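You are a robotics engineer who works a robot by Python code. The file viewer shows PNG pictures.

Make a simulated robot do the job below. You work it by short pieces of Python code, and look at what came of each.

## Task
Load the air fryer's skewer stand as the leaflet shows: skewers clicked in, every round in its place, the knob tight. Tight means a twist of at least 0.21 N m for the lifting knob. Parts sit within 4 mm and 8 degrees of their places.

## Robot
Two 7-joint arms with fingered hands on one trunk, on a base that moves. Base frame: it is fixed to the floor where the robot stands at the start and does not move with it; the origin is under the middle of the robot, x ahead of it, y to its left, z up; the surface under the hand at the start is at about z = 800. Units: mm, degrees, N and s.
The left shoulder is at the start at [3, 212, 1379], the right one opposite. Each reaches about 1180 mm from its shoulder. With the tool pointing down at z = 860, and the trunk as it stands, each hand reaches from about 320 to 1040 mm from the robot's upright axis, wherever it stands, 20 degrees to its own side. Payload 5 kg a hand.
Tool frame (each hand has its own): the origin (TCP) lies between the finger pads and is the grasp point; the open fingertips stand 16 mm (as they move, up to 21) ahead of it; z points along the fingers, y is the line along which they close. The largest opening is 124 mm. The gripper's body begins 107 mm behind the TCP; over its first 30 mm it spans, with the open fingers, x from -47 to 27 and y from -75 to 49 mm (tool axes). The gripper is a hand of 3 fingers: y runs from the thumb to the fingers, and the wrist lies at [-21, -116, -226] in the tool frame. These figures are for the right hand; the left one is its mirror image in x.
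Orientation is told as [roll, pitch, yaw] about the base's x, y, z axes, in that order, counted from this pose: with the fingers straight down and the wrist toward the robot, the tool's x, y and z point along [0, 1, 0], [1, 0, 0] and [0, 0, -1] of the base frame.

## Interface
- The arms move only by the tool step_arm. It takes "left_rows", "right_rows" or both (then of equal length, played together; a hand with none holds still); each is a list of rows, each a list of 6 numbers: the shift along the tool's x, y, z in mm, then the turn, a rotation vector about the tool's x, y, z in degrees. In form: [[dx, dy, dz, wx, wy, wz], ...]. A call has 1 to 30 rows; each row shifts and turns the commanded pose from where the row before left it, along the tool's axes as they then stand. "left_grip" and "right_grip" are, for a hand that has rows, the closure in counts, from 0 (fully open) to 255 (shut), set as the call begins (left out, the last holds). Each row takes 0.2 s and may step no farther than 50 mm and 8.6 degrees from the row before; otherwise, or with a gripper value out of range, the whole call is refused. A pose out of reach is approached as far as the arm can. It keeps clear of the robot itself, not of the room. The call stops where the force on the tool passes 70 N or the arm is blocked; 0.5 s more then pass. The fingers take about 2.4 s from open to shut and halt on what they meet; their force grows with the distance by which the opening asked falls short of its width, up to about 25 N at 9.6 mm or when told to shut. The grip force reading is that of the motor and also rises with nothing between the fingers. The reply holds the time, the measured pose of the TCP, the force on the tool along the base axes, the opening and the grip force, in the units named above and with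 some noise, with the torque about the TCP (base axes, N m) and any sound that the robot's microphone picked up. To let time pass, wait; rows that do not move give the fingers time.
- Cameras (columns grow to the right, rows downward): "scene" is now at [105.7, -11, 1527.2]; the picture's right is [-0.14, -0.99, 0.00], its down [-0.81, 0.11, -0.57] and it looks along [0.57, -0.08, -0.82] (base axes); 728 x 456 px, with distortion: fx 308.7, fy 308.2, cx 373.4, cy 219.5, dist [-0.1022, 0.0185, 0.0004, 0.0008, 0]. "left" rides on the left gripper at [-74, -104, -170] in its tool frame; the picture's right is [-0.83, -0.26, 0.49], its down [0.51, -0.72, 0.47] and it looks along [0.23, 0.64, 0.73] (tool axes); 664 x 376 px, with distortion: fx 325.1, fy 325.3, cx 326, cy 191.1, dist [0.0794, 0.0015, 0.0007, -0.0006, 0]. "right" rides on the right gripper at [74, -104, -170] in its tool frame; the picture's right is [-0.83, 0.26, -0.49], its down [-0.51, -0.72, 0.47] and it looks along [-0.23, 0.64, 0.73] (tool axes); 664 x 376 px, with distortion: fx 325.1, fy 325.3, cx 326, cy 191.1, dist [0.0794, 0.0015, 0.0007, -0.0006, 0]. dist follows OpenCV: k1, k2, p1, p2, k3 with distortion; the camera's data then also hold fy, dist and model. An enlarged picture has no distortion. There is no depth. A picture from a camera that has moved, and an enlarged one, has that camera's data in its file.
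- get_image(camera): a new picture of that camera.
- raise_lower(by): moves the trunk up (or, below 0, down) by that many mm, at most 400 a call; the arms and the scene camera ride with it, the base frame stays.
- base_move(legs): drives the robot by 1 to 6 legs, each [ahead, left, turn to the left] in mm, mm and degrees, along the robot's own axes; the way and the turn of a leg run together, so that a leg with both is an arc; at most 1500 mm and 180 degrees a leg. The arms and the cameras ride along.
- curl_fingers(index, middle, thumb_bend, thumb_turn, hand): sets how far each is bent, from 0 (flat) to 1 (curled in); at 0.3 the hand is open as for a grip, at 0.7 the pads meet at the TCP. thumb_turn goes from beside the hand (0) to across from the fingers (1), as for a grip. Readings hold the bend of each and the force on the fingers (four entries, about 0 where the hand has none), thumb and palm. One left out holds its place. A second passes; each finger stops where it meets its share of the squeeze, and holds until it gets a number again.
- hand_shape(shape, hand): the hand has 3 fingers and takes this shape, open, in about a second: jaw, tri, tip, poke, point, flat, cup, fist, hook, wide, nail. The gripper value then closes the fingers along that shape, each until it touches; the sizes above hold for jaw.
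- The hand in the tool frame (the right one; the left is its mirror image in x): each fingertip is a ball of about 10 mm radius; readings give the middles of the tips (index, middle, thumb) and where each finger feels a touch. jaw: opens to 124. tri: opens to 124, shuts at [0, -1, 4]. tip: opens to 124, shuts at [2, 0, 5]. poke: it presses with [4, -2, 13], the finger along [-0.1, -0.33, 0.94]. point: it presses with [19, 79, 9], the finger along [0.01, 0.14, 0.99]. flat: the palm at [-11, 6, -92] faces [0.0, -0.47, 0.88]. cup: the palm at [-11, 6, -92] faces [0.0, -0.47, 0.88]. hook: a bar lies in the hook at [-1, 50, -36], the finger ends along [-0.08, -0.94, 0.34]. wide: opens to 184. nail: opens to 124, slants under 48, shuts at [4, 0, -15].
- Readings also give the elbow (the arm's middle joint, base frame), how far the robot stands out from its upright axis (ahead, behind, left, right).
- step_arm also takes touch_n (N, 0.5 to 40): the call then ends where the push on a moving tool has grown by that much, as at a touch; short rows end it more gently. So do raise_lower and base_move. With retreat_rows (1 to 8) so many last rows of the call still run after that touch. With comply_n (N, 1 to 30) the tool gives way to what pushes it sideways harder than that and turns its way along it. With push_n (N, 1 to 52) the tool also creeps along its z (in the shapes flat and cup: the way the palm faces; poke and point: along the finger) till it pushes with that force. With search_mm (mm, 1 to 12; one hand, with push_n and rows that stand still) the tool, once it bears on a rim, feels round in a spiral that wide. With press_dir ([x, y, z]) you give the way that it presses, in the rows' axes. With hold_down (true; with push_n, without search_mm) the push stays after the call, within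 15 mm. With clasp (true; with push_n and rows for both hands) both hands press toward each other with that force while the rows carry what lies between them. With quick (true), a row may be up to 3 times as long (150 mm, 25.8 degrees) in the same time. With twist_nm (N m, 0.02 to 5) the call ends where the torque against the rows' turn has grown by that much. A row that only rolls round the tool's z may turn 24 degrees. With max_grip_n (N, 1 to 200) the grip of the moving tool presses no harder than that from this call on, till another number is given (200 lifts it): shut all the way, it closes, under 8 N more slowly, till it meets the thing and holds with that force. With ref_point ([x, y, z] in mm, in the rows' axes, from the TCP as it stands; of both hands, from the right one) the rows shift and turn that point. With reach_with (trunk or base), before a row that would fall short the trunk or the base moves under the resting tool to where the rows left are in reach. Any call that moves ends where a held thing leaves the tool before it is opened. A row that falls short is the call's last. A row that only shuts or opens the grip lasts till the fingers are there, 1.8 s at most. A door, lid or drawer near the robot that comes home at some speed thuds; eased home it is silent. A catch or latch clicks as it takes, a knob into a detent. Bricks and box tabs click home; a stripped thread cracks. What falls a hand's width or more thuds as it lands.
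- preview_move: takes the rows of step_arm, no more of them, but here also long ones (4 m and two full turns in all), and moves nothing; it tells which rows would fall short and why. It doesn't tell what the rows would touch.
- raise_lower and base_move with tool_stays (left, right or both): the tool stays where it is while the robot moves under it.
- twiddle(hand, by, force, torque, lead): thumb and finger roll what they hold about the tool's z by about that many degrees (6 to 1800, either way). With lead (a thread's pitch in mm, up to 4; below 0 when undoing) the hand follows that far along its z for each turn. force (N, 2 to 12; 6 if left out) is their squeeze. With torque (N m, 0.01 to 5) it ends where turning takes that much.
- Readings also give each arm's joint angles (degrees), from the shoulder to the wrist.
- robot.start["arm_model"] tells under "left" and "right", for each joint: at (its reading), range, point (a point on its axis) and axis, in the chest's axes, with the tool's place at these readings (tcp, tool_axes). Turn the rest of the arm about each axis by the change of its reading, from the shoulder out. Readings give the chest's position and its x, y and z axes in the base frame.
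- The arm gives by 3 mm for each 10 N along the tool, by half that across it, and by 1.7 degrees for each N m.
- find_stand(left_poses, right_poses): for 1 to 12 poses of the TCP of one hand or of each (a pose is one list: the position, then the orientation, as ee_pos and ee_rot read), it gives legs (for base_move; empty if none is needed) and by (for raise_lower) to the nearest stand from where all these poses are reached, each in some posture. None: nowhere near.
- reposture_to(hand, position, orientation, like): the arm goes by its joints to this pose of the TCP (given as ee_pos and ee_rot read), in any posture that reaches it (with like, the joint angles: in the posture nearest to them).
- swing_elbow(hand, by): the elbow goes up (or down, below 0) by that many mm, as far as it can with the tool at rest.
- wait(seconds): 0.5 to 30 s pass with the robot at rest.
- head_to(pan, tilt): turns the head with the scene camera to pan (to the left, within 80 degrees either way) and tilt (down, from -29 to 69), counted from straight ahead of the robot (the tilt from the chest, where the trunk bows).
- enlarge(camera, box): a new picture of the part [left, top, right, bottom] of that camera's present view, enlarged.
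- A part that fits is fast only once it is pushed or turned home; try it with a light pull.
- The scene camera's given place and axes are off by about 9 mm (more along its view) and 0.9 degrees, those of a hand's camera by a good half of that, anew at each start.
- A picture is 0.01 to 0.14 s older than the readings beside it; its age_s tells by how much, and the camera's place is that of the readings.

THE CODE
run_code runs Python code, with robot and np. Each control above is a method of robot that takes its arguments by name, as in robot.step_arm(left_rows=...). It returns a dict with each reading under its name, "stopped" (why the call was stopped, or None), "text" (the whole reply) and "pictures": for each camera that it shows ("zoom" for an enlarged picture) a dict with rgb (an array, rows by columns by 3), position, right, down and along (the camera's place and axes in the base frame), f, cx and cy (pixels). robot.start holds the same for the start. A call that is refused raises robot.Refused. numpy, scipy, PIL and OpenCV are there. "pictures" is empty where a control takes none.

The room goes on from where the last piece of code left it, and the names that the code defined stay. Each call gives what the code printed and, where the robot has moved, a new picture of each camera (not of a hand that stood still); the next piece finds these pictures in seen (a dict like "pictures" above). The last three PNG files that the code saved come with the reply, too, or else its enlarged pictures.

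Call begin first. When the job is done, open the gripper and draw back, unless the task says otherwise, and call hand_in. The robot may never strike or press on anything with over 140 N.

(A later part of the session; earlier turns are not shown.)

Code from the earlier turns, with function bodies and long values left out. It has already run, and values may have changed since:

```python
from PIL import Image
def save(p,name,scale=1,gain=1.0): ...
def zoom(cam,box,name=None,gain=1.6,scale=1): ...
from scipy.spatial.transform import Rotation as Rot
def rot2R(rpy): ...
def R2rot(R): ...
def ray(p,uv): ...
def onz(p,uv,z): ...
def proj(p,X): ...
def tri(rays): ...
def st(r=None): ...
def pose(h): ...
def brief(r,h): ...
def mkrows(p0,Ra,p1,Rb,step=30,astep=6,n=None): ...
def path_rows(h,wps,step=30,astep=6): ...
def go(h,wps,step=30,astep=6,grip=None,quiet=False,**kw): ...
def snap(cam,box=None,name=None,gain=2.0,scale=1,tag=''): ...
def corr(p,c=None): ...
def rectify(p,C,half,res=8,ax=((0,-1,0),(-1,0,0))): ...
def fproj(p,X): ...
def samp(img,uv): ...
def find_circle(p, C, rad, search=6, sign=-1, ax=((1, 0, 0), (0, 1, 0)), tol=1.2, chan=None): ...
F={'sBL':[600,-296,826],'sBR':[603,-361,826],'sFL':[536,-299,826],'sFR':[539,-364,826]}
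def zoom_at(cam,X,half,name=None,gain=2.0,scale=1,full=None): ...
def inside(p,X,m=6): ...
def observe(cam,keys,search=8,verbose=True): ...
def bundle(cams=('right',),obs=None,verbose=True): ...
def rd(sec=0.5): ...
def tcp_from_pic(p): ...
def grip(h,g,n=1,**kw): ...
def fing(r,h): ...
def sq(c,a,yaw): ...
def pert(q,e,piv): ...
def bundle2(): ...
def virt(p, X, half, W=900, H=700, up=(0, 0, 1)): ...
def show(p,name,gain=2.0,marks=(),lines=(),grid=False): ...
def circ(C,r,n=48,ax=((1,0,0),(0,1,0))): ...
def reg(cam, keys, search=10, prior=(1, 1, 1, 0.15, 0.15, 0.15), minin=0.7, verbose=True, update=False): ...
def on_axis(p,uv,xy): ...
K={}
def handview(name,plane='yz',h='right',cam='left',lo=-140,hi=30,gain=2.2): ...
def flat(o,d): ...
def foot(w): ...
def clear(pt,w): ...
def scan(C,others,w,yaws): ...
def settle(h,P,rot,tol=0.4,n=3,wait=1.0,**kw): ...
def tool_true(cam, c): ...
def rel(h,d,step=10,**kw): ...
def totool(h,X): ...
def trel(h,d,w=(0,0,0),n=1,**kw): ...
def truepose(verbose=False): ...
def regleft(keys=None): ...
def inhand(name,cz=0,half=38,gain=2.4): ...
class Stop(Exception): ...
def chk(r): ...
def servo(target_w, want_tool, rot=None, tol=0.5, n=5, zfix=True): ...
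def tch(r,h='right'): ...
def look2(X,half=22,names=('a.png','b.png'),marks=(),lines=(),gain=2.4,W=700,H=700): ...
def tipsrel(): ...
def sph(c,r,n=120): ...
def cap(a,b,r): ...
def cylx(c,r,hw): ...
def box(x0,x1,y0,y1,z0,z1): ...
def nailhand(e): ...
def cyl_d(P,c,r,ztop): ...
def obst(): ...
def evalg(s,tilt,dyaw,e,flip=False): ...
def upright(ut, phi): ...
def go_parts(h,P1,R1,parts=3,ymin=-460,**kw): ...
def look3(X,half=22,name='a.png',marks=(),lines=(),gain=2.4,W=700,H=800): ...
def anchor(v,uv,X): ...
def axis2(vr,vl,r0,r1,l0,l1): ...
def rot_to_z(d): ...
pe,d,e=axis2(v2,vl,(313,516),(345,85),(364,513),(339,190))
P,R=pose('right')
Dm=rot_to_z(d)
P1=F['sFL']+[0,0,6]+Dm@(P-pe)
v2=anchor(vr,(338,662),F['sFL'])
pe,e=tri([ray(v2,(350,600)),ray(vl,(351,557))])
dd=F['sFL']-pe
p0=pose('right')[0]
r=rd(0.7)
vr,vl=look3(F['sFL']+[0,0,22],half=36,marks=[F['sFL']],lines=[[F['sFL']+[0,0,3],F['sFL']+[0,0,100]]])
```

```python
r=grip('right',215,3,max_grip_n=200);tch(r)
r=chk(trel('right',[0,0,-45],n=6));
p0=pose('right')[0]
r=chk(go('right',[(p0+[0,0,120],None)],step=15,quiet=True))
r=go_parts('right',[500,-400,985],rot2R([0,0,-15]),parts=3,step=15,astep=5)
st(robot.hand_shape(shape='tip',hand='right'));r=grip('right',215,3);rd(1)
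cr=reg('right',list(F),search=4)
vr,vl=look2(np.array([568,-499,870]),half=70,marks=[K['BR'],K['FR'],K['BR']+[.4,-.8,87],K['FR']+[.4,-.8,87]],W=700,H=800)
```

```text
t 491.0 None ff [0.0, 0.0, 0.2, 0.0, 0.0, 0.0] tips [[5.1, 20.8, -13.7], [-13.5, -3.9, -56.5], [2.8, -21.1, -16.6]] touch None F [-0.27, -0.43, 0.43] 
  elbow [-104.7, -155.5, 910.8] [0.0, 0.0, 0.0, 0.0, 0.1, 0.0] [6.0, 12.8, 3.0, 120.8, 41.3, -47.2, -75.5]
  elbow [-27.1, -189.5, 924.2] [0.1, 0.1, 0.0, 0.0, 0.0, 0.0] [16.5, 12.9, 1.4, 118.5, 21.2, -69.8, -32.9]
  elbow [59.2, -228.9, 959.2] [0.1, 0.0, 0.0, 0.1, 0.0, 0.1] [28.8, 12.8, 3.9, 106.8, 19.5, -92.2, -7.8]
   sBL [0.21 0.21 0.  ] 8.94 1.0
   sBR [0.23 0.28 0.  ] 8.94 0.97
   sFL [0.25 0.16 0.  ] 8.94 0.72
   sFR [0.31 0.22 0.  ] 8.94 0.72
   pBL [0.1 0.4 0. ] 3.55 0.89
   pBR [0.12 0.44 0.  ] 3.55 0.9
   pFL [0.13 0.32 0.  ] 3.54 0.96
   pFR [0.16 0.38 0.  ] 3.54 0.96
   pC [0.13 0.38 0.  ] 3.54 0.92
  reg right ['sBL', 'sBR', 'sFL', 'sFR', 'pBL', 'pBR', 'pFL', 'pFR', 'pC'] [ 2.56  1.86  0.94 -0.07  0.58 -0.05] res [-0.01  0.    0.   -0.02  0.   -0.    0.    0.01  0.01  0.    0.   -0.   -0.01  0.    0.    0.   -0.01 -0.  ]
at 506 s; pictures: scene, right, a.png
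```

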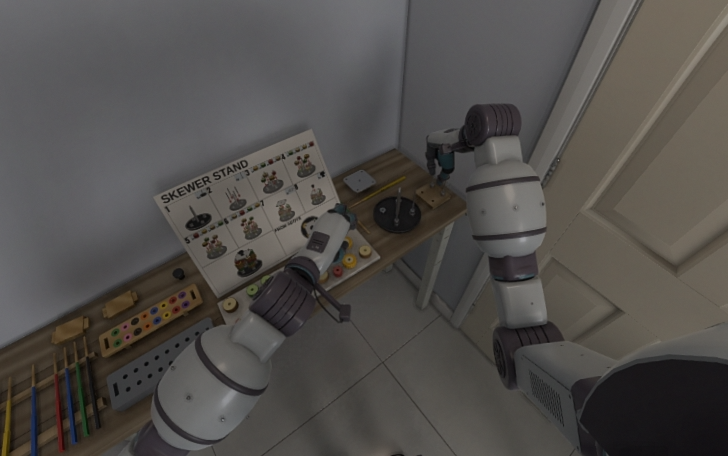

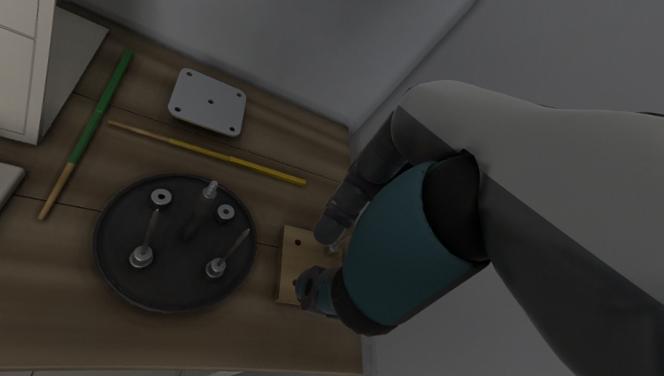

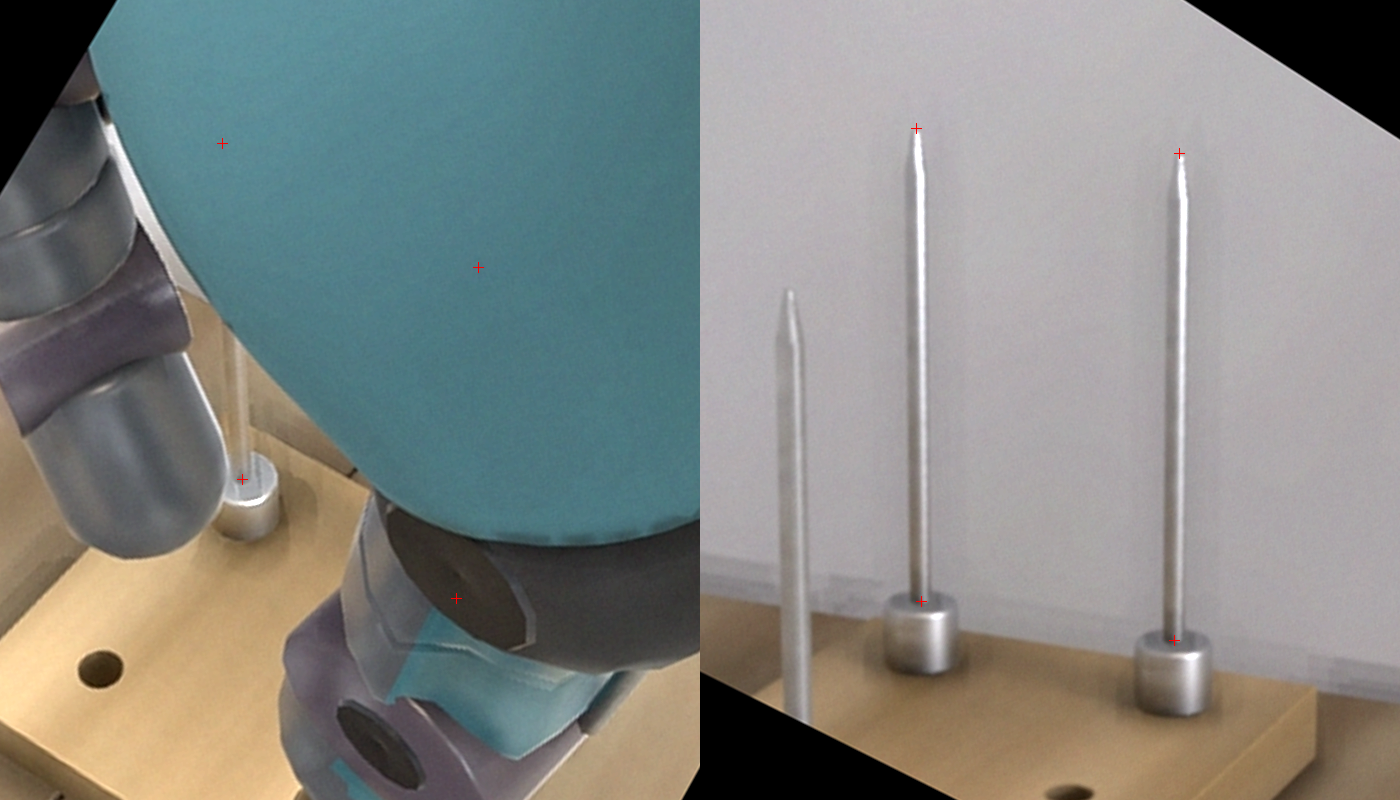

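```python
def centre_on(X,want,tolx=0.6,toly=1.2,tolz=2,n=10,gain=0.8,verbose=True):
    for i in range(n):
        P,R=truepose();e=R.T@(np.array(X)-P)-np.array(want)
        if verbose: print('   off',e)
        if abs(e[0])<tolx and abs(e[1])<toly and abs(e[2])<tolz: return e
        e=e*gain*(np.abs(e)>np.array([tolx,toly,tolz])*0.6)
        chk(trel('right',e));rd(1)
    P,R=truepose();return R.T@(np.array(X)-P)-np.array(want)
def approach_rod(k,yaw,want):
    Rg=rot2R([0,0,yaw]);X=K[k]+[0.3,-0.6,68];tg=X-Rg@np.array(want)
    chk(go('right',[([tg[0]-20,tg[1]+25,965],[0,0,yaw]),(tg+[0,0,42],None)],step=15,astep=5,touch_n=4,quiet=True));rd(1)
    P,R=truepose();p0=pose('right')[0]
    chk(go('right',[(p0+tg+[0,0,35]-P,None),(p0+tg-P,None)],step=5,touch_n=2,quiet=True));rd(1)
    return X
want=[3.8,-1.0,4.5]
X=approach_rod('BR',-28,want);brief(st(),'right')
e=centre_on(X,want)
r=grip('right',238,3);tch(r)
r=grip('right',255,5,max_grip_n=5);tch(r)
for i in range(3): r=rd(0.7);tch(r)
handview('a.png',lo=-30,hi=100)
```

```text
t=517.0 stop=None pos=[592.9, -503.4, 902.2] rot=[0.0, 0.4, -28.0] F=[0.4, 0.9, -0.6] T=[-0.03, 0.02, 0.02] w=20.5 ff=0.1 elbow=[115.8, -252.7, 995.6]
   extra {'left_mean force': [-0.05, -0.11, -0.07], 'right_mean force': [-0.02, 0.18, 0.23]}
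   off [0.62 1.13 1.36]
   off [-0.13 -2.34 -0.31]
   off [-0.57  1.21 -0.2 ]
   off [-0.1  -1.48  0.26]
   off [ 0.65 -0.56 -0.77]
   off [-0.85  0.83  0.11]
   off [ 2.68  0.04 -0.07]
   off [-3.46 -1.35  0.59]
   off [-0.31 -0.4  -0.12]
  t 530.9 stopped in row 3 (right hand): the held thing left the tool; the commanded pose is now the measured one ff [0.0, 0.0, 0.1, 0.1, 0.0, 0.0] tips [[2.6, 13.9, 5.0], [-13.5, -3.9, -56.5], [0.4, -15.2, 3.5]] touch None F [-0.06, -0.07, 0.11] 
  t 532.6 None ff [5.6, 0.0, 0.1, 0.0, 5.3, 0.0] tips [[3.0, 9.2, 6.3], [-11.6, -3.9, -66.6], [-0.3, -9.4, 4.4]] touch [[5.2, 1.5, 5.6], None, [3.7, -2.0, 3.7]] F [0.17, 0.1, 0.08] 
  t 533.3 None ff [6.0, 0.1, 0.1, 0.1, 5.7, 0.1] tips [[3.0, 9.2, 6.3], [-12.5, -3.6, -68.3], [-0.3, -9.4, 4.4]] touch [[5.2, 1.1, 5.9], None, [3.9, -1.8, 4.0]] F [0.1, 0.06, 0.79] 
  t 534.0 None ff [6.0, 0.1, 0.0, 0.0, 5.7, 0.0] tips [[3.0, 9.2, 6.3], [-12.5, -3.6, -68.3], [-0.3, -9.4, 4.4]] touch [[4.9, 2.4, 5.9], None, [3.5, -1.7, 4.0]] F [0.39, -0.05, 1.02] 
  t 534.7 None ff [6.0, 0.1, 0.1, 0.0, 5.6, 0.0] tips [[3.0, 9.2, 6.3], [-12.5, -3.6, -68.3], [-0.3, -9.4, 4.4]] touch [[5.1, 1.6, 6.3], None, [4.0, -2.0, 4.0]] F [0.1, -0.34, 0.94]
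at 535 s; pictures: scene, right, a.png
```

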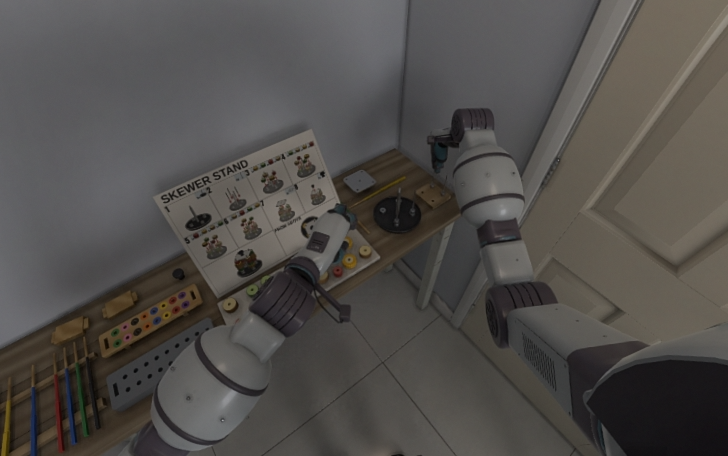

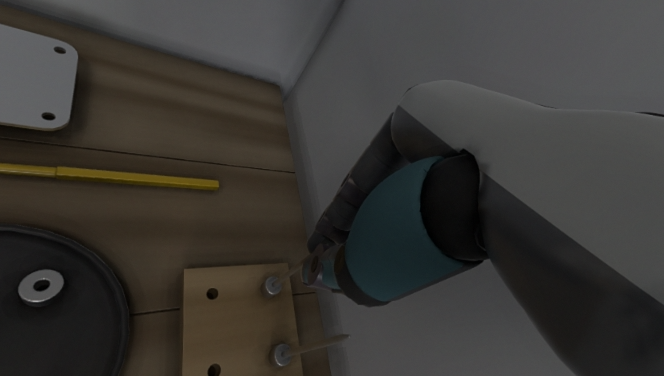

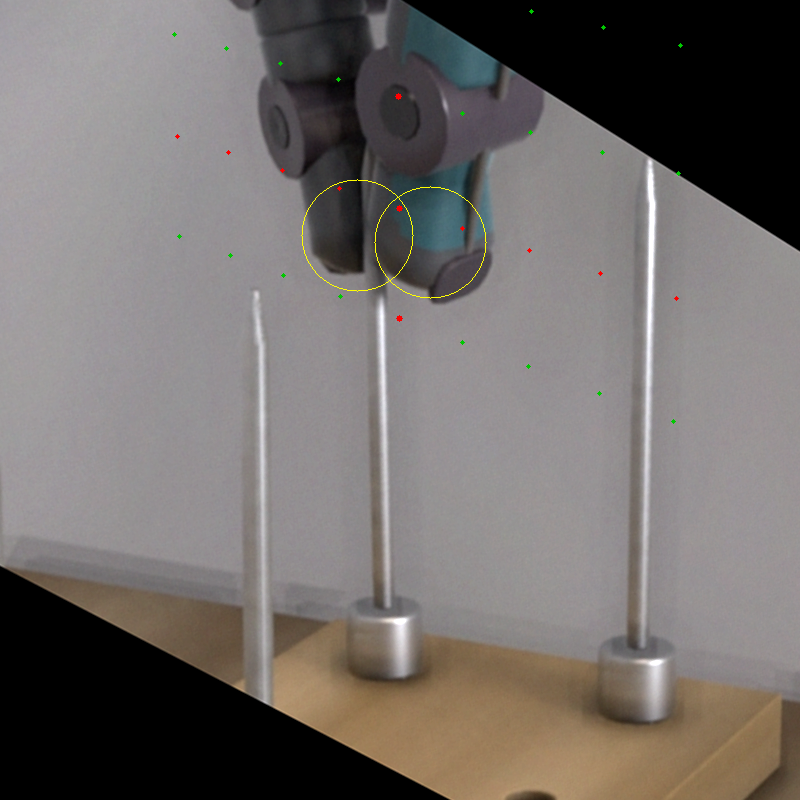

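```python
def pinch(X,want):
    r=grip('right',220,3);
    e=centre_on(X,want,tolx=0.6,toly=1.5)
    r=grip('right',238,3)
    r=grip('right',255,5,max_grip_n=5);T=[]
    for i in range(4):
        r=rd(0.5);t=r.get('right_touch')
        if t and t[0] and t[2]: T.append([t[0],t[2]])
    tch(r)
    if not T: return None
    T=np.mean(T,0);tp=np.array(r['right_fingertips'])[[0,2]]
    print('  mean touch',T.ravel(),'offset from line',T[:,0].mean()-tp[:,0].mean());return T[:,0].mean()-tp[:,0].mean()
off=pinch(X,[1.3,-1.0,4.5])
handview('a.png',lo=-30,hi=100)
```

```text
off [ 2.2  -0.36  0.03]
   off [0.56 0.64 0.02]
  t 543.5 None ff [4.2, 0.0, 0.0, 0.1, 4.1, 0.0] tips [[2.8, 9.0, 5.3], [-12.2, -3.7, -67.6], [0.0, -10.9, 2.3]] touch [[2.0, 1.9, 5.2], None, [2.2, -1.6, 3.2]] F [0.1, 0.16, 0.51] 
  mean touch [ 1.73  1.9   4.85  1.98 -1.6   2.75] offset from line 0.4500000000000002
at 544 s; pictures: scene, a.png
```

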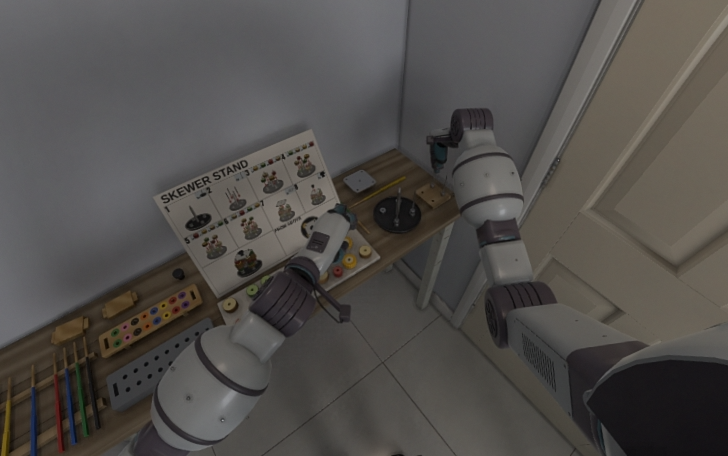

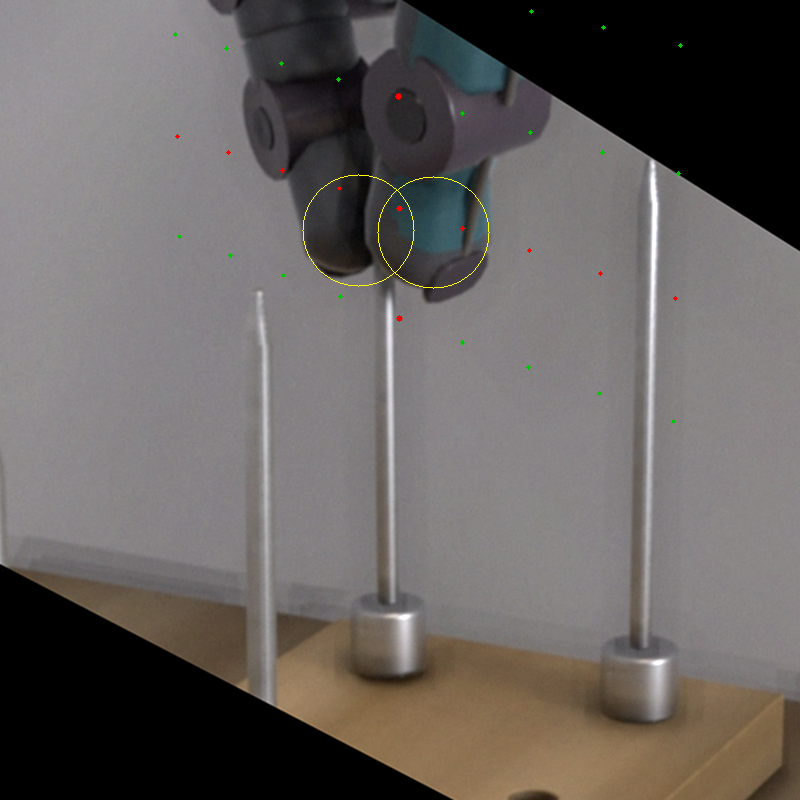

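```python
r=chk(rel('right',[0,0,4],step=1,quiet=True));r=rd(1);tch(r)
assert r['right_finger forces'][0]>2
r=chk(rel('right',[0,0,34],step=3,quiet=True));r=rd(0.5);tch(r)
P,R=pose('right');tg=F['sBL']-R@np.array([1.8,0,93]);tg[2]=P[2]
r=chk(go('right',[([622,-440,P[2]],None),([622,-335,P[2]],None),(tg,None)],step=5,touch_n=3));tch(r)
r=chk(rel('right',[0,0,-12],step=2,touch_n=1.5,quiet=True));r=rd(1.2);tch(r)
vr,vl=look2(F['sBL']+[0,0,28],half=40,marks=[F['sBL']],lines=[[F['sBL'],F['sBL']+[0,0,70]]],H=800)
```

```text
t 545.7 None ff [4.4, 0.1, 0.0, 0.0, 4.2, 0.0] tips [[3.7, 8.4, 4.9], [-12.2, -3.7, -67.6], [0.0, -10.9, 2.3]] touch [[1.6, 2.4, 5.0], None, [1.8, -2.3, 3.4]] F [-0.1, -0.17, 0.01] 
  t 549.0 None ff [4.2, 0.1, 0.0, 0.0, 4.3, 0.0] tips [[3.7, 8.4, 4.9], [-13.3, -2.7, -69.1], [1.0, -10.9, 2.9]] touch [[1.8, 2.3, 5.2], None, [2.2, -2.2, 4.2]] F [-0.19, -0.13, -0.24] 
t=558.8 stop=None pos=[600.3, -299.1, 939.8] rot=[0.0, 0.4, -28.0] F=[0.0, -0.5, -0.8] T=[-0.03, 0.0, 0.0] w=2.4 ff=4.9 elbow=[94.2, -220.1, 971.4]
   extra {'right_touch': [[2.5, 2.1, 4.5], None, [2.3, -1.8, 4.0]], "right joints allow a turn about the tool's z of": [50.0, -210.0]}
  t 558.8 None ff [4.5, 0.0, 0.0, 0.1, 4.5, 0.1] tips [[3.1, 9.0, 5.2], [-13.3, -2.7, -69.1], [-0.3, -11.5, 3.1]] touch [[2.5, 2.1, 4.5], None, [2.3, -1.8, 4.0]] F None 
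  t 561.6 None ff [4.5, 0.1, 0.0, 0.0, 4.4, 0.0] tips [[3.1, 9.0, 5.2], [-13.3, -2.7, -69.1], [-0.3, -11.5, 3.1]] touch [[2.3, 1.7, 4.6], None, [2.1, -1.4, 3.7]] F [0.2, 0.03, -0.35]
at 562 s; pictures: scene, right, a.png
```

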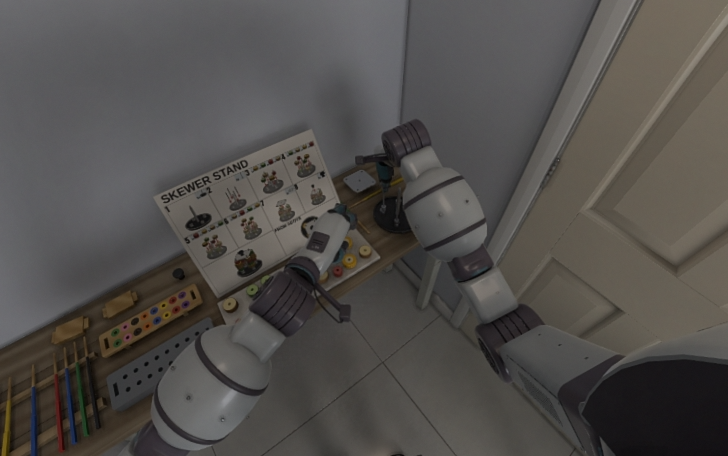

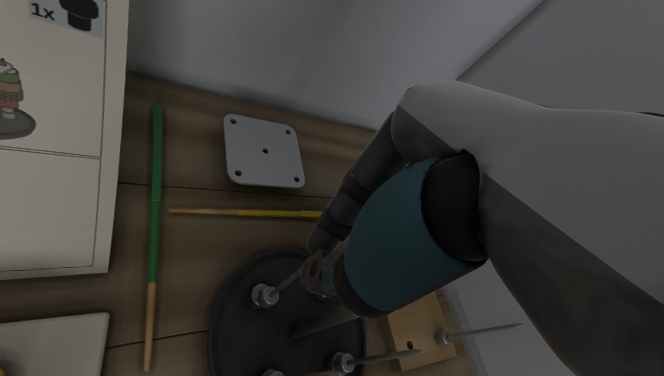

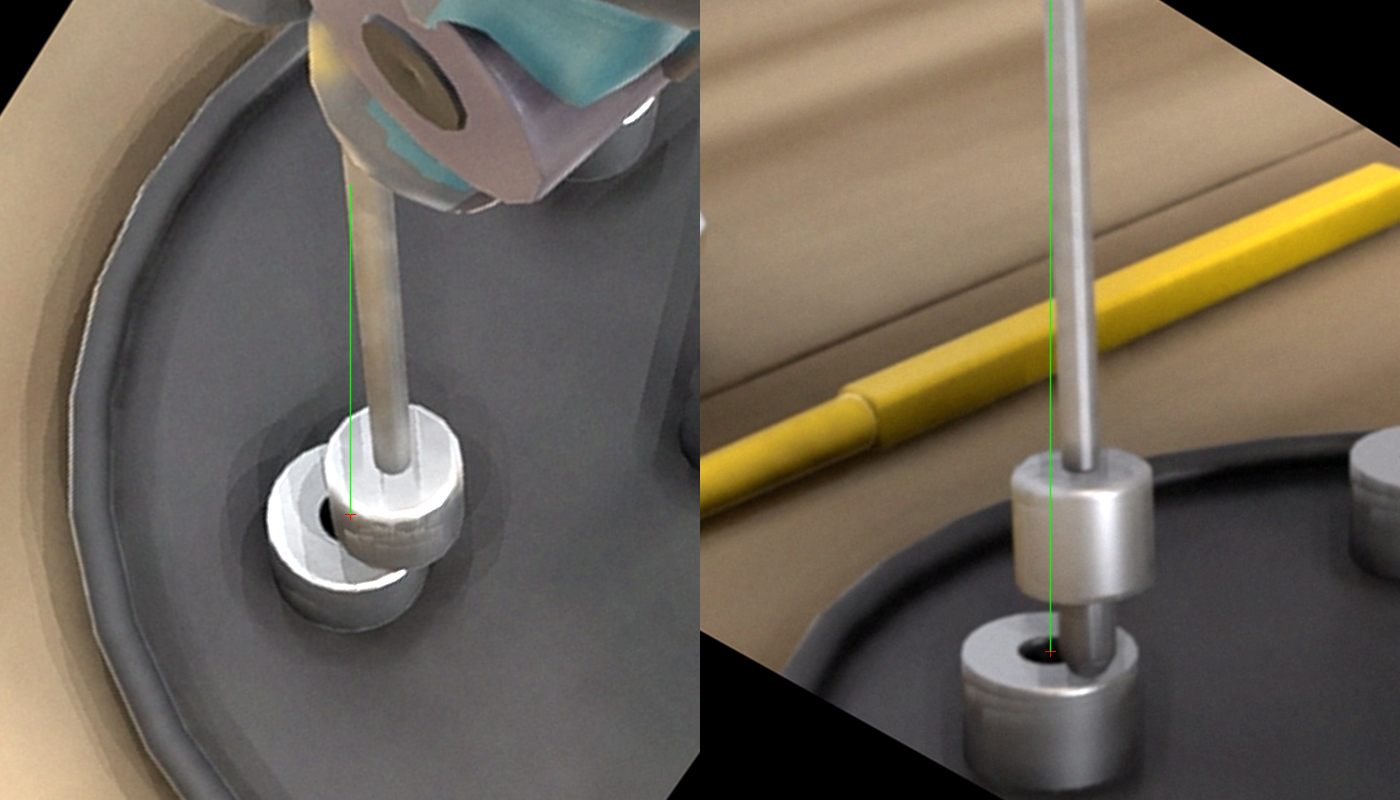

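```python
def fix_skewer(k,r0,r1,l0,l1,h=4,tilt=True):
    c,d,e=axis2(vr,vl,r0,r1,l0,l1);pe=c-22*d
    print('peg end',pe-F[k],'dir',d,'tilt',np.degrees(np.arccos(d[2])),e)
    P,R=pose('right');Dm=rot_to_z(d) if tilt else np.eye(3)
    P1=F[k]+[0,0,h]+Dm@(P-pe)
    r=chk(go('right',[(P1,Dm@R)],step=2,astep=1,touch_n=2,quiet=True));r=rd(1.2);tch(r)
fix_skewer('sBL',(394,457),(368,190),(381,465),(364,0))
vr,vl=look2(F['sBL']+[0,0,28],half=40,marks=[F['sBL']],lines=[[F['sBL'],F['sBL']+[0,0,70]]],H=800)
```

```text
peg end [-7.92  2.51  1.29] dir [ 0.1  -0.05  0.99] tilt 6.220978967273458 [0.06312108321921417, 0.06312108321923436]
  t 564.6 None ff [4.5, 0.0, 0.1, 0.1, 4.4, 0.0] tips [[3.1, 9.0, 5.2], [-13.3, -2.7, -69.1], [-0.3, -11.5, 3.1]] touch [[2.3, 1.9, 4.3], None, [1.4, -1.6, 4.7]] F [0.07, 0.1, -0.22]
at 565 s; pictures: scene, right, a.png
```

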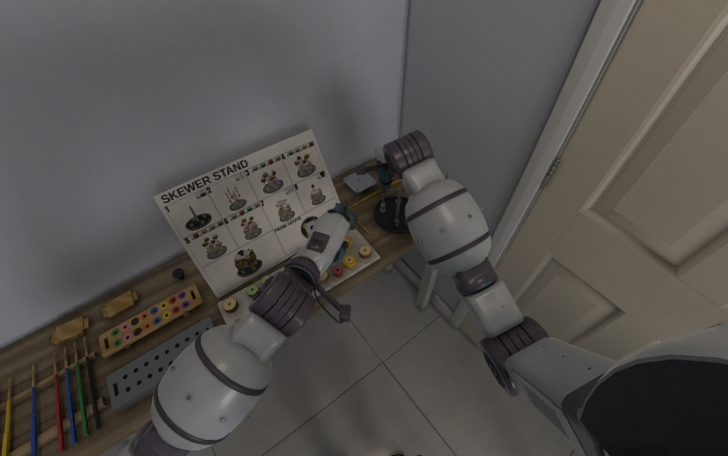

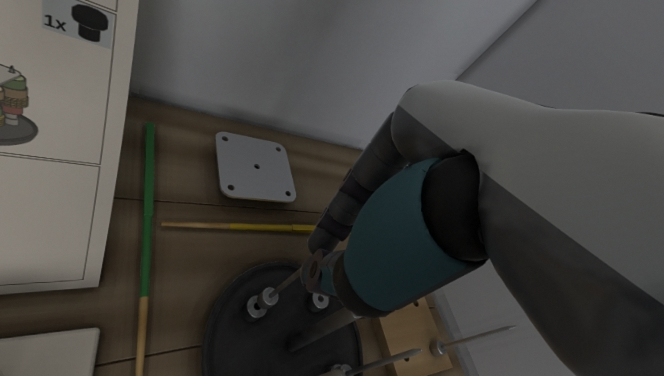

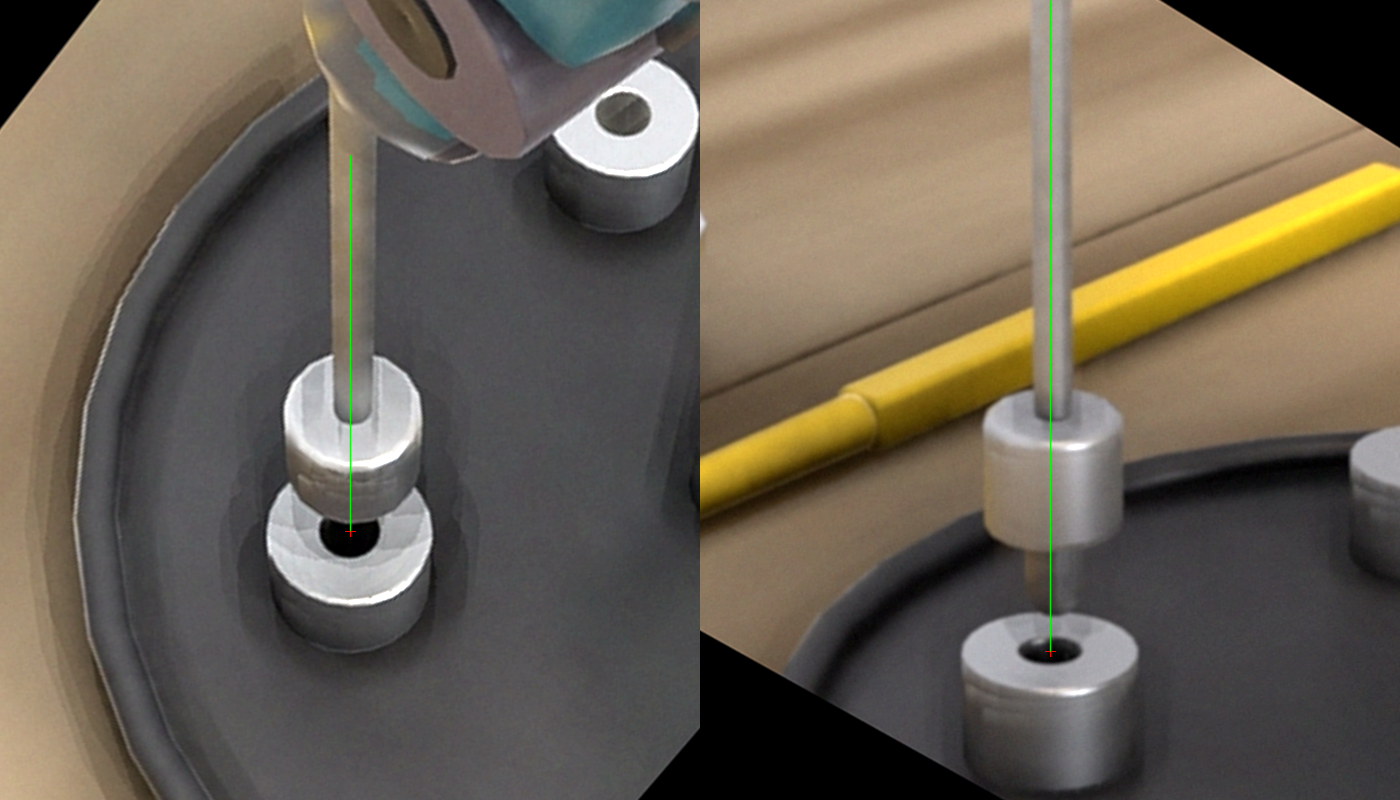

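```python
c,d,e=axis2(vr,vl,(353,409),(353,150),(353,413),(351,0));pe=c-22*d;dd=F['sBL']-pe;print(dd,d)
p0=pose('right')[0]
r=go('right',[(p0+[dd[0],dd[1],dd[2]*0.5],None),(p0+[dd[0],dd[1],dd[2]-14],None)],step=1,touch_n=3.5);tch(r);r=rd(0.7);tch(r)
vr,vl=look2(F['sBL']+[0,0,28],half=40,marks=[F['sBL']],lines=[[F['sBL'],F['sBL']+[0,0,70]]],H=800)
```

```text
[ 0.22  0.31 -4.73] [-0.01  0.02  1.  ]
t=568.9 stop=stopped in row 19 (right hand): the force on the tool changed by as much as was asked; the commanded pose now lies on the row's line, as far along as the tool got pos=[596.7, -295.1, 915.9] rot=[0.0, -6.0, -28.1] F=[1.5, -0.9, 1.4] T=[-0.01, -0.03, 0.01] w=3.0 ff=5.1 elbow=[60.1, -210.9, 952.4]
   extra {'right_touch': [[1.4, 1.9, 3.9], None, [2.1, -1.0, 3.5]], "right joints allow a turn about the tool's z of": [40.0, -220.0], 'heard': 'snap', 'stopped in row 19 (right hand)': "the force on the tool changed by as much as was asked; the commanded pose now lies on the row's line, as far along as the tool got"}
  t 568.9 stopped in row 19 (right hand): the force on the tool changed by as much as was asked; the commanded pose now lies on the row's line, as far along as the tool got ff [5.2, 0.0, 0.1, 0.0, 4.2, 0.0] tips [[2.6, 9.6, 4.7], [-13.3, -2.7, -69.1], [1.0, -10.8, 3.2]] touch [[1.4, 1.9, 3.9], None, [2.1, -1.0, 3.5]] F None snap
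  t 569.6 None ff [5.0, 0.0, 0.0, 0.0, 4.3, 0.0] tips [[2.6, 9.6, 4.7], [-13.3, -2.7, -69.1], [1.0, -10.8, 3.2]] touch [[2.3, 2.0, 4.5], None, [1.6, -1.1, 4.3]] F [0.44, -0.81, 1.43]
at 570 s; pictures: scene, right, a.png
```

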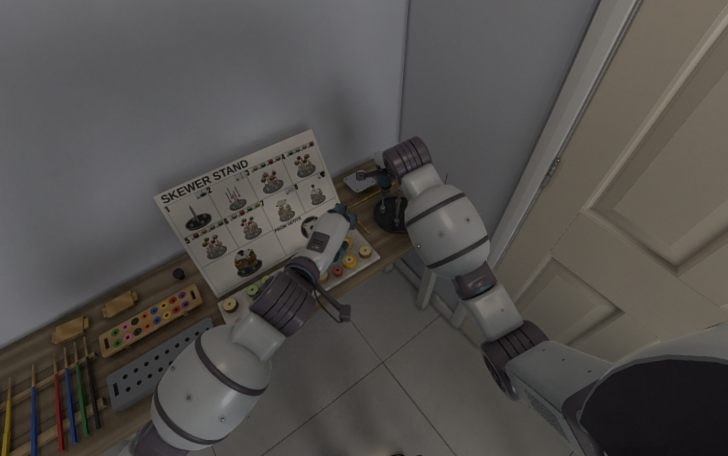

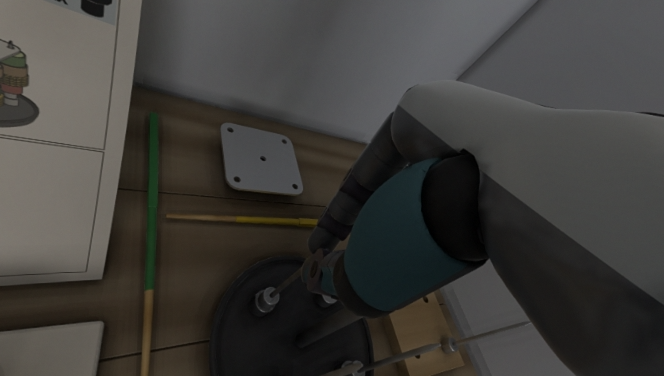

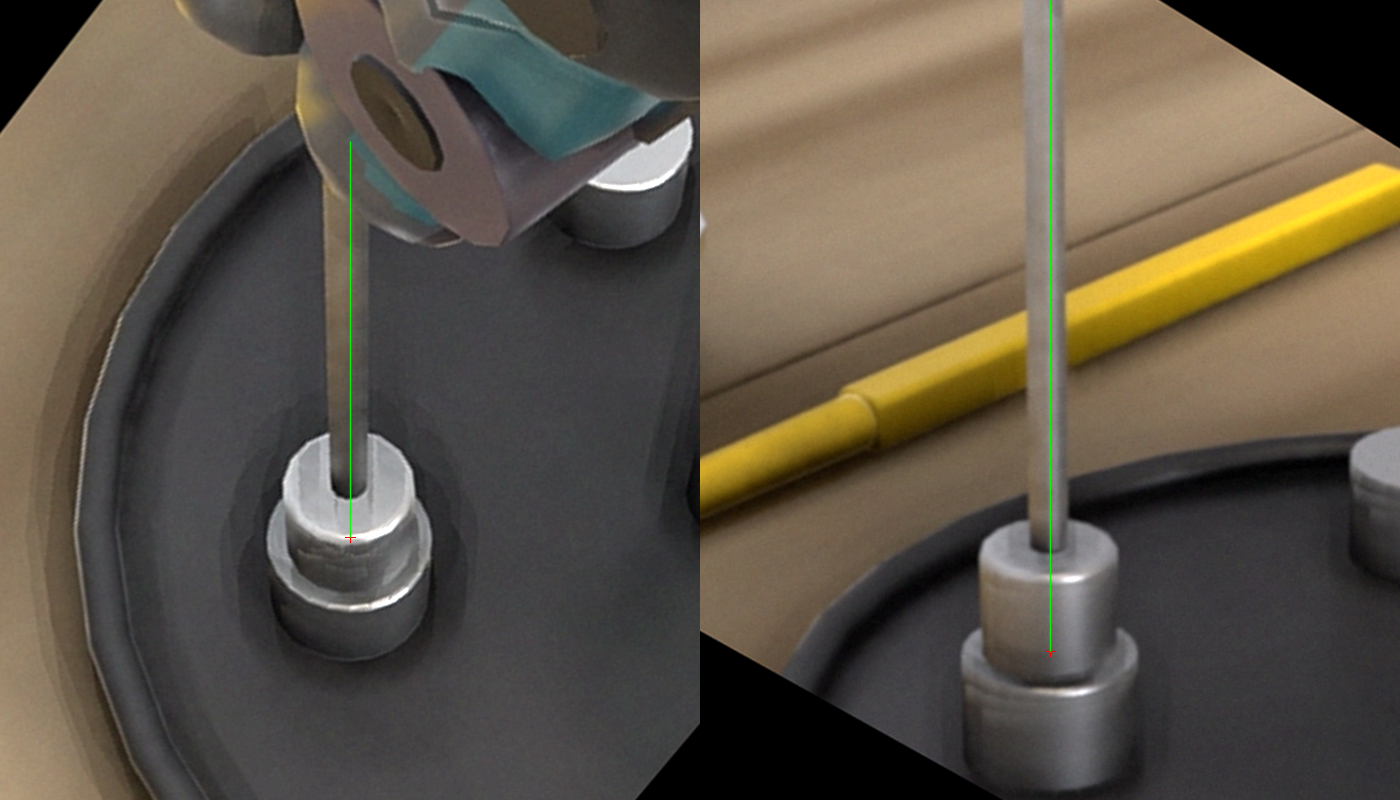

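```python
r=grip('right',215,3,max_grip_n=200)
chk(rel('right',[0,0,55],step=10,quiet=True))
pl,Rl_=pose('left');chk(go('left',[(pl+[38,0,0],None)],quiet=True))
want=[1.3,-1.0,4.5]
X=approach_rod('FR',-28,want);brief(st(),'right')
cl=reg('left',list(F),search=6,minin=.6,verbose=True,update=True)
off=pinch(X,want)
handview('a.png',lo=-30,hi=100)
```

```text
t=587.9 stop=None pos=[544.5, -503.4, 901.3] rot=[0.4, 0.2, -27.9] F=[-0.7, 0.2, 0.7] T=[0.0, -0.03, 0.0] w=17.8 ff=0.1 elbow=[43.3, -303.3, 994.5]
   extra {'left_mean force': [-0.18, 0.04, 0.03], 'right_mean force': [0.0, -0.21, 0.13]}
   sBL [-1.1  -0.58  0.  ] 9.06 0.53
   sBR [-1.02 -0.89  0.  ] 9.09 0.56
   sFL [-1.   -0.75  0.  ] 9.05 0.57
   sFR [-1.02 -0.78  0.  ] 9.12 0.51
   pBL [-1.32 -0.75  0.  ] 3.52 0.86
   pBR [-1.19 -0.85  0.  ] 3.51 0.89
   pFL [-1.14 -0.79  0.  ] 3.52 0.86
   pFR [-1.03 -0.91  0.  ] 3.51 0.93
   pC [-1.17 -0.84  0.  ] 3.53 0.82
  reg left ['pBL', 'pBR', 'pFL', 'pFR', 'pC'] [-0.23  4.57  7.89  0.01 -0.17  0.13] res [ 0.   -0.01  0.01 -0.   -0.   -0.    0.01  0.   -0.01  0.01]
   off [0.16 0.68 0.55]
  t 594.0 None ff [5.1, 0.0, 0.0, 0.1, 5.0, 0.1] tips [[3.0, 10.0, 6.8], [-13.3, -3.8, -68.4], [0.5, -10.1, 3.7]] touch [[2.0, 1.9, 5.9], None, [1.2, -2.0, 3.9]] F [0.0, -0.55, -0.11] 
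  mean touch [ 2.08  2.1   5.95  0.98 -2.1   3.77] offset from line -0.22499999999999987
at 594 s; pictures: scene, right, left, a.png
```

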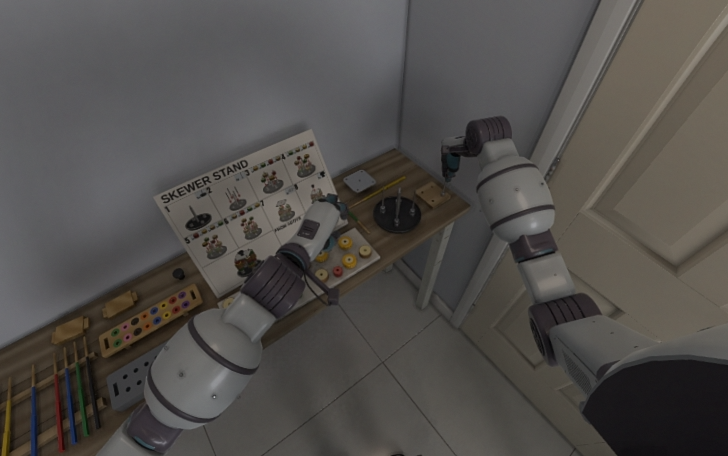

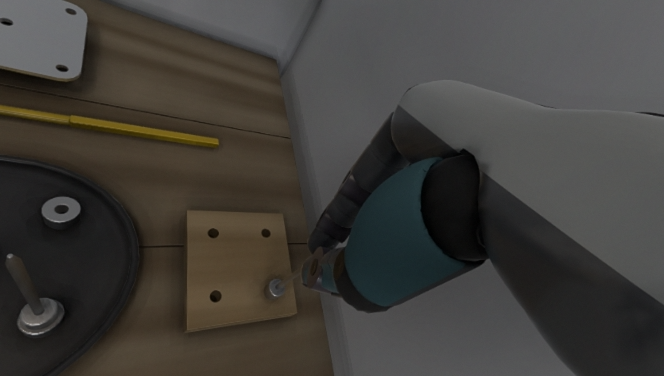

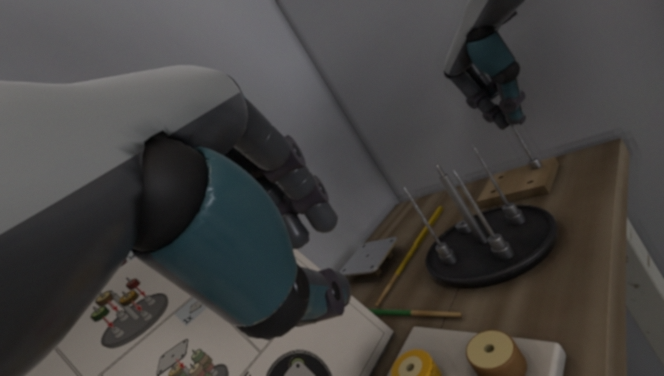

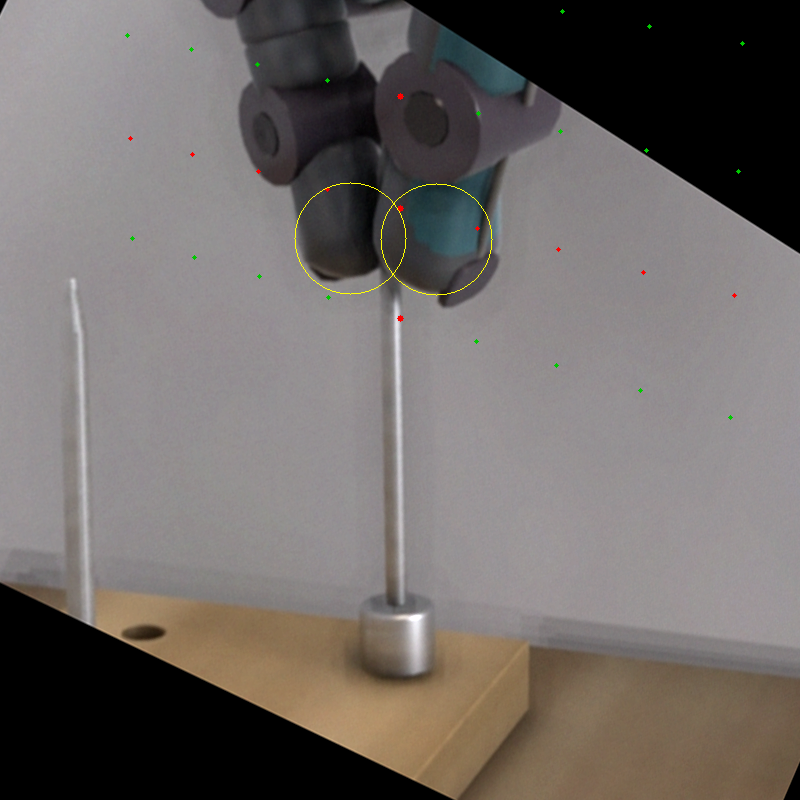

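```python
r=chk(rel('right',[0,0,4],step=1,quiet=True));r=rd(1);tch(r)
assert r['right_finger forces'][0]>2
r=chk(rel('right',[0,0,34],step=3,quiet=True));r=rd(0.5);tch(r)
P,R=pose('right');R1=rot2R([0,-3,0]);tg=F['sBR']-R1@np.array([1.8,-5,93]);tg[2]=P[2]
r=chk(go('right',[([600,-430,P[2]],[0,-2,-12]),(tg,R1)],step=5,astep=1.5,touch_n=3));tch(r)
r=chk(rel('right',[0,0,-8],step=2,touch_n=1.5,quiet=True));r=rd(1.2);tch(r)
vr,vl=look2(F['sBR']+[0,0,28],half=40,marks=[F['sBR']],lines=[[F['sBR'],F['sBR']+[0,0,70]]],H=800)
```

```text
t 596.0 None ff [5.1, 0.0, 0.1, 0.1, 5.0, 0.1] tips [[3.0, 10.0, 6.8], [-13.3, -3.8, -68.4], [0.5, -10.1, 3.7]] touch [[2.5, 2.4, 5.0], None, [1.5, -2.1, 3.6]] F [0.16, 0.03, -0.38] 
  t 599.2 None ff [5.1, 0.1, 0.1, 0.1, 5.1, 0.0] tips [[3.0, 10.0, 6.8], [-13.3, -3.8, -68.4], [0.5, -10.1, 3.7]] touch [[1.6, 1.7, 4.7], None, [1.8, -1.2, 4.0]] F [0.04, -0.11, -0.63] 
t=606.7 stop=None pos=[602.1, -363.7, 939.1] rot=[-0.2, -2.7, 0.0] F=[0.4, -0.4, -0.4] T=[0.03, 0.02, -0.01] w=0.0 ff=5.5 elbow=[75.3, -292.8, 998.0]
   extra {"right joints allow a turn about the tool's z of": [220.0, -170.0]}
  t 606.7 None ff [0.0, 0.0, 0.0, 0.1, 0.0, 0.0] tips [[4.0, 6.8, 4.5], [-12.9, -2.6, -69.2], [1.2, -7.8, 3.6]] touch None F None 
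  t 609.0 None ff [0.0, 0.0, 0.1, 0.1, 0.0, 0.0] tips [[4.0, 6.8, 4.5], [-12.9, -2.6, -69.2], [1.2, -7.8, 3.6]] touch None F [0.2, 0.22, 0.33]
at 609 s; pictures: scene, right, a.png
```

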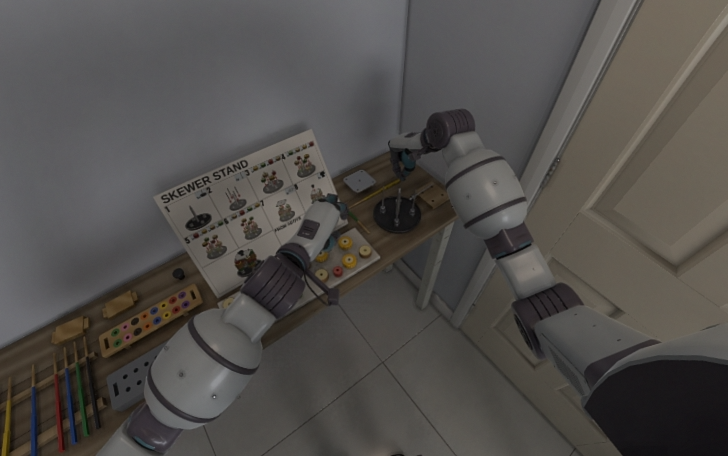

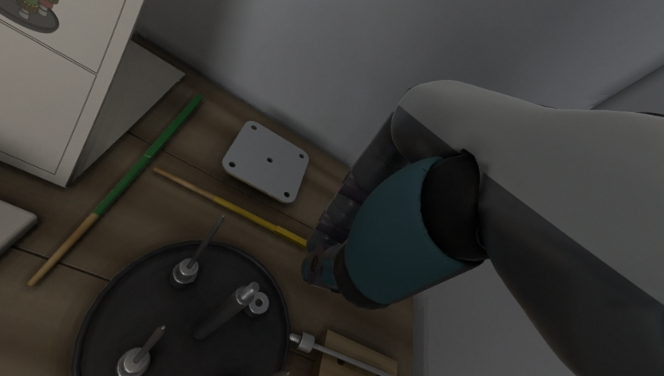

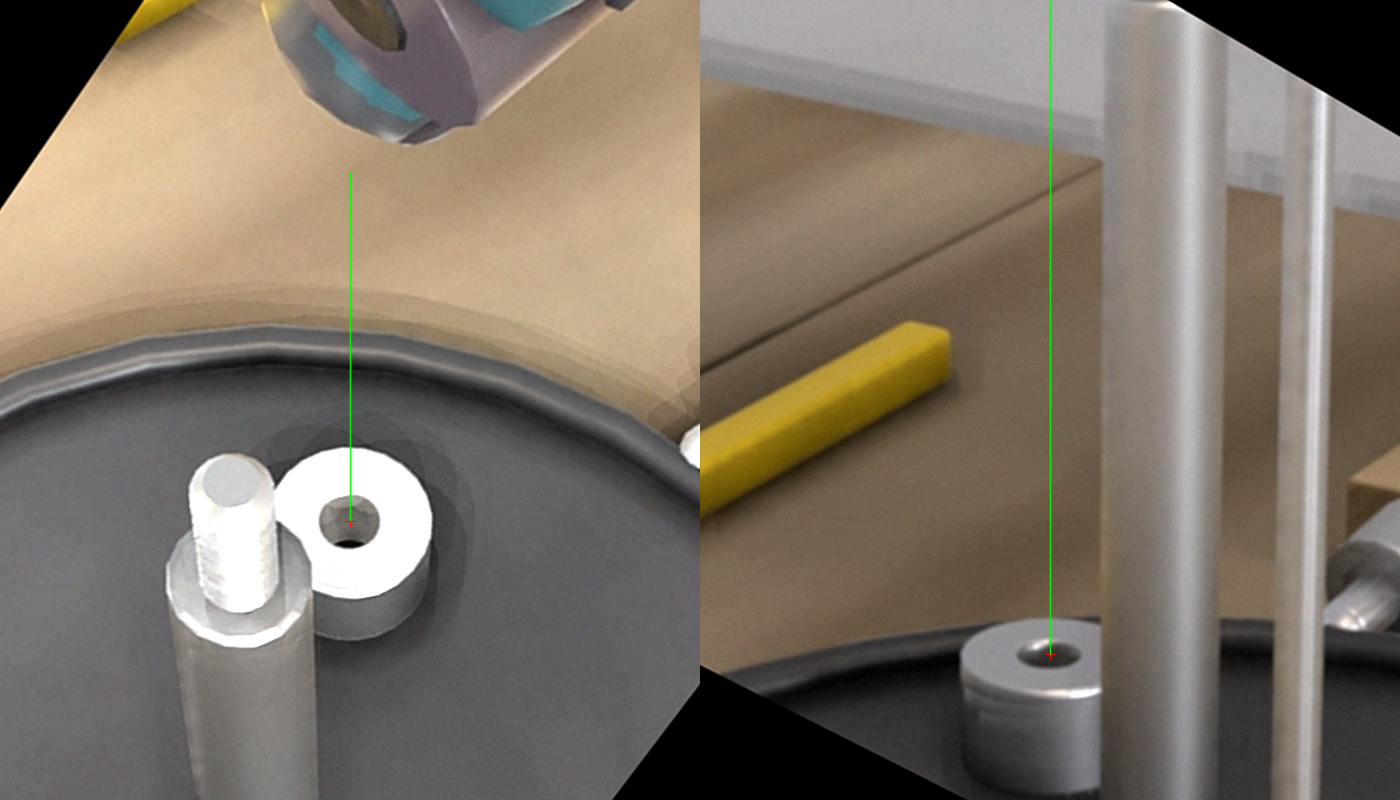

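```python
r=grip('right',215,3,max_grip_n=200)
chk(rel('right',[0,0,40],step=10,quiet=True))
chk(go('right',[([520,-440,975],[0,0,-40])],step=15,astep=5,quiet=True));rd(1.5)
cr=reg('right',list(F),search=4,minin=.55)
vr,vl=look2(np.array([590,-455,820]),half=65,W=800,H=700)
```

```text
sBL [0.39 0.33 0.  ] 8.99 0.71
   sBR [0.33 0.09 0.  ] 8.99 1.0
   sFL [0.12 0.37 0.  ] 8.98 0.88
   sFR [0.12 0.11 0.  ] 8.99 0.82
   pBR [ 1.21 -0.06  0.  ] 3.58 0.75
   pFR [0.88 0.01 0.  ] 3.56 0.93
   pC [0.84 0.1  0.  ] 3.35 0.44
  reg right ['sBL', 'sBR', 'sFL', 'sFR', 'pBR', 'pFR'] [ 2.16  2.06  2.53 -0.04  0.5  -0.14] res [ 0.01 -0.01  0.02 -0.02  0.   -0.02 -0.02  0.05 -0.02  0.01 -0.   -0.  ]
at 615 s; pictures: scene, right, a.png
```

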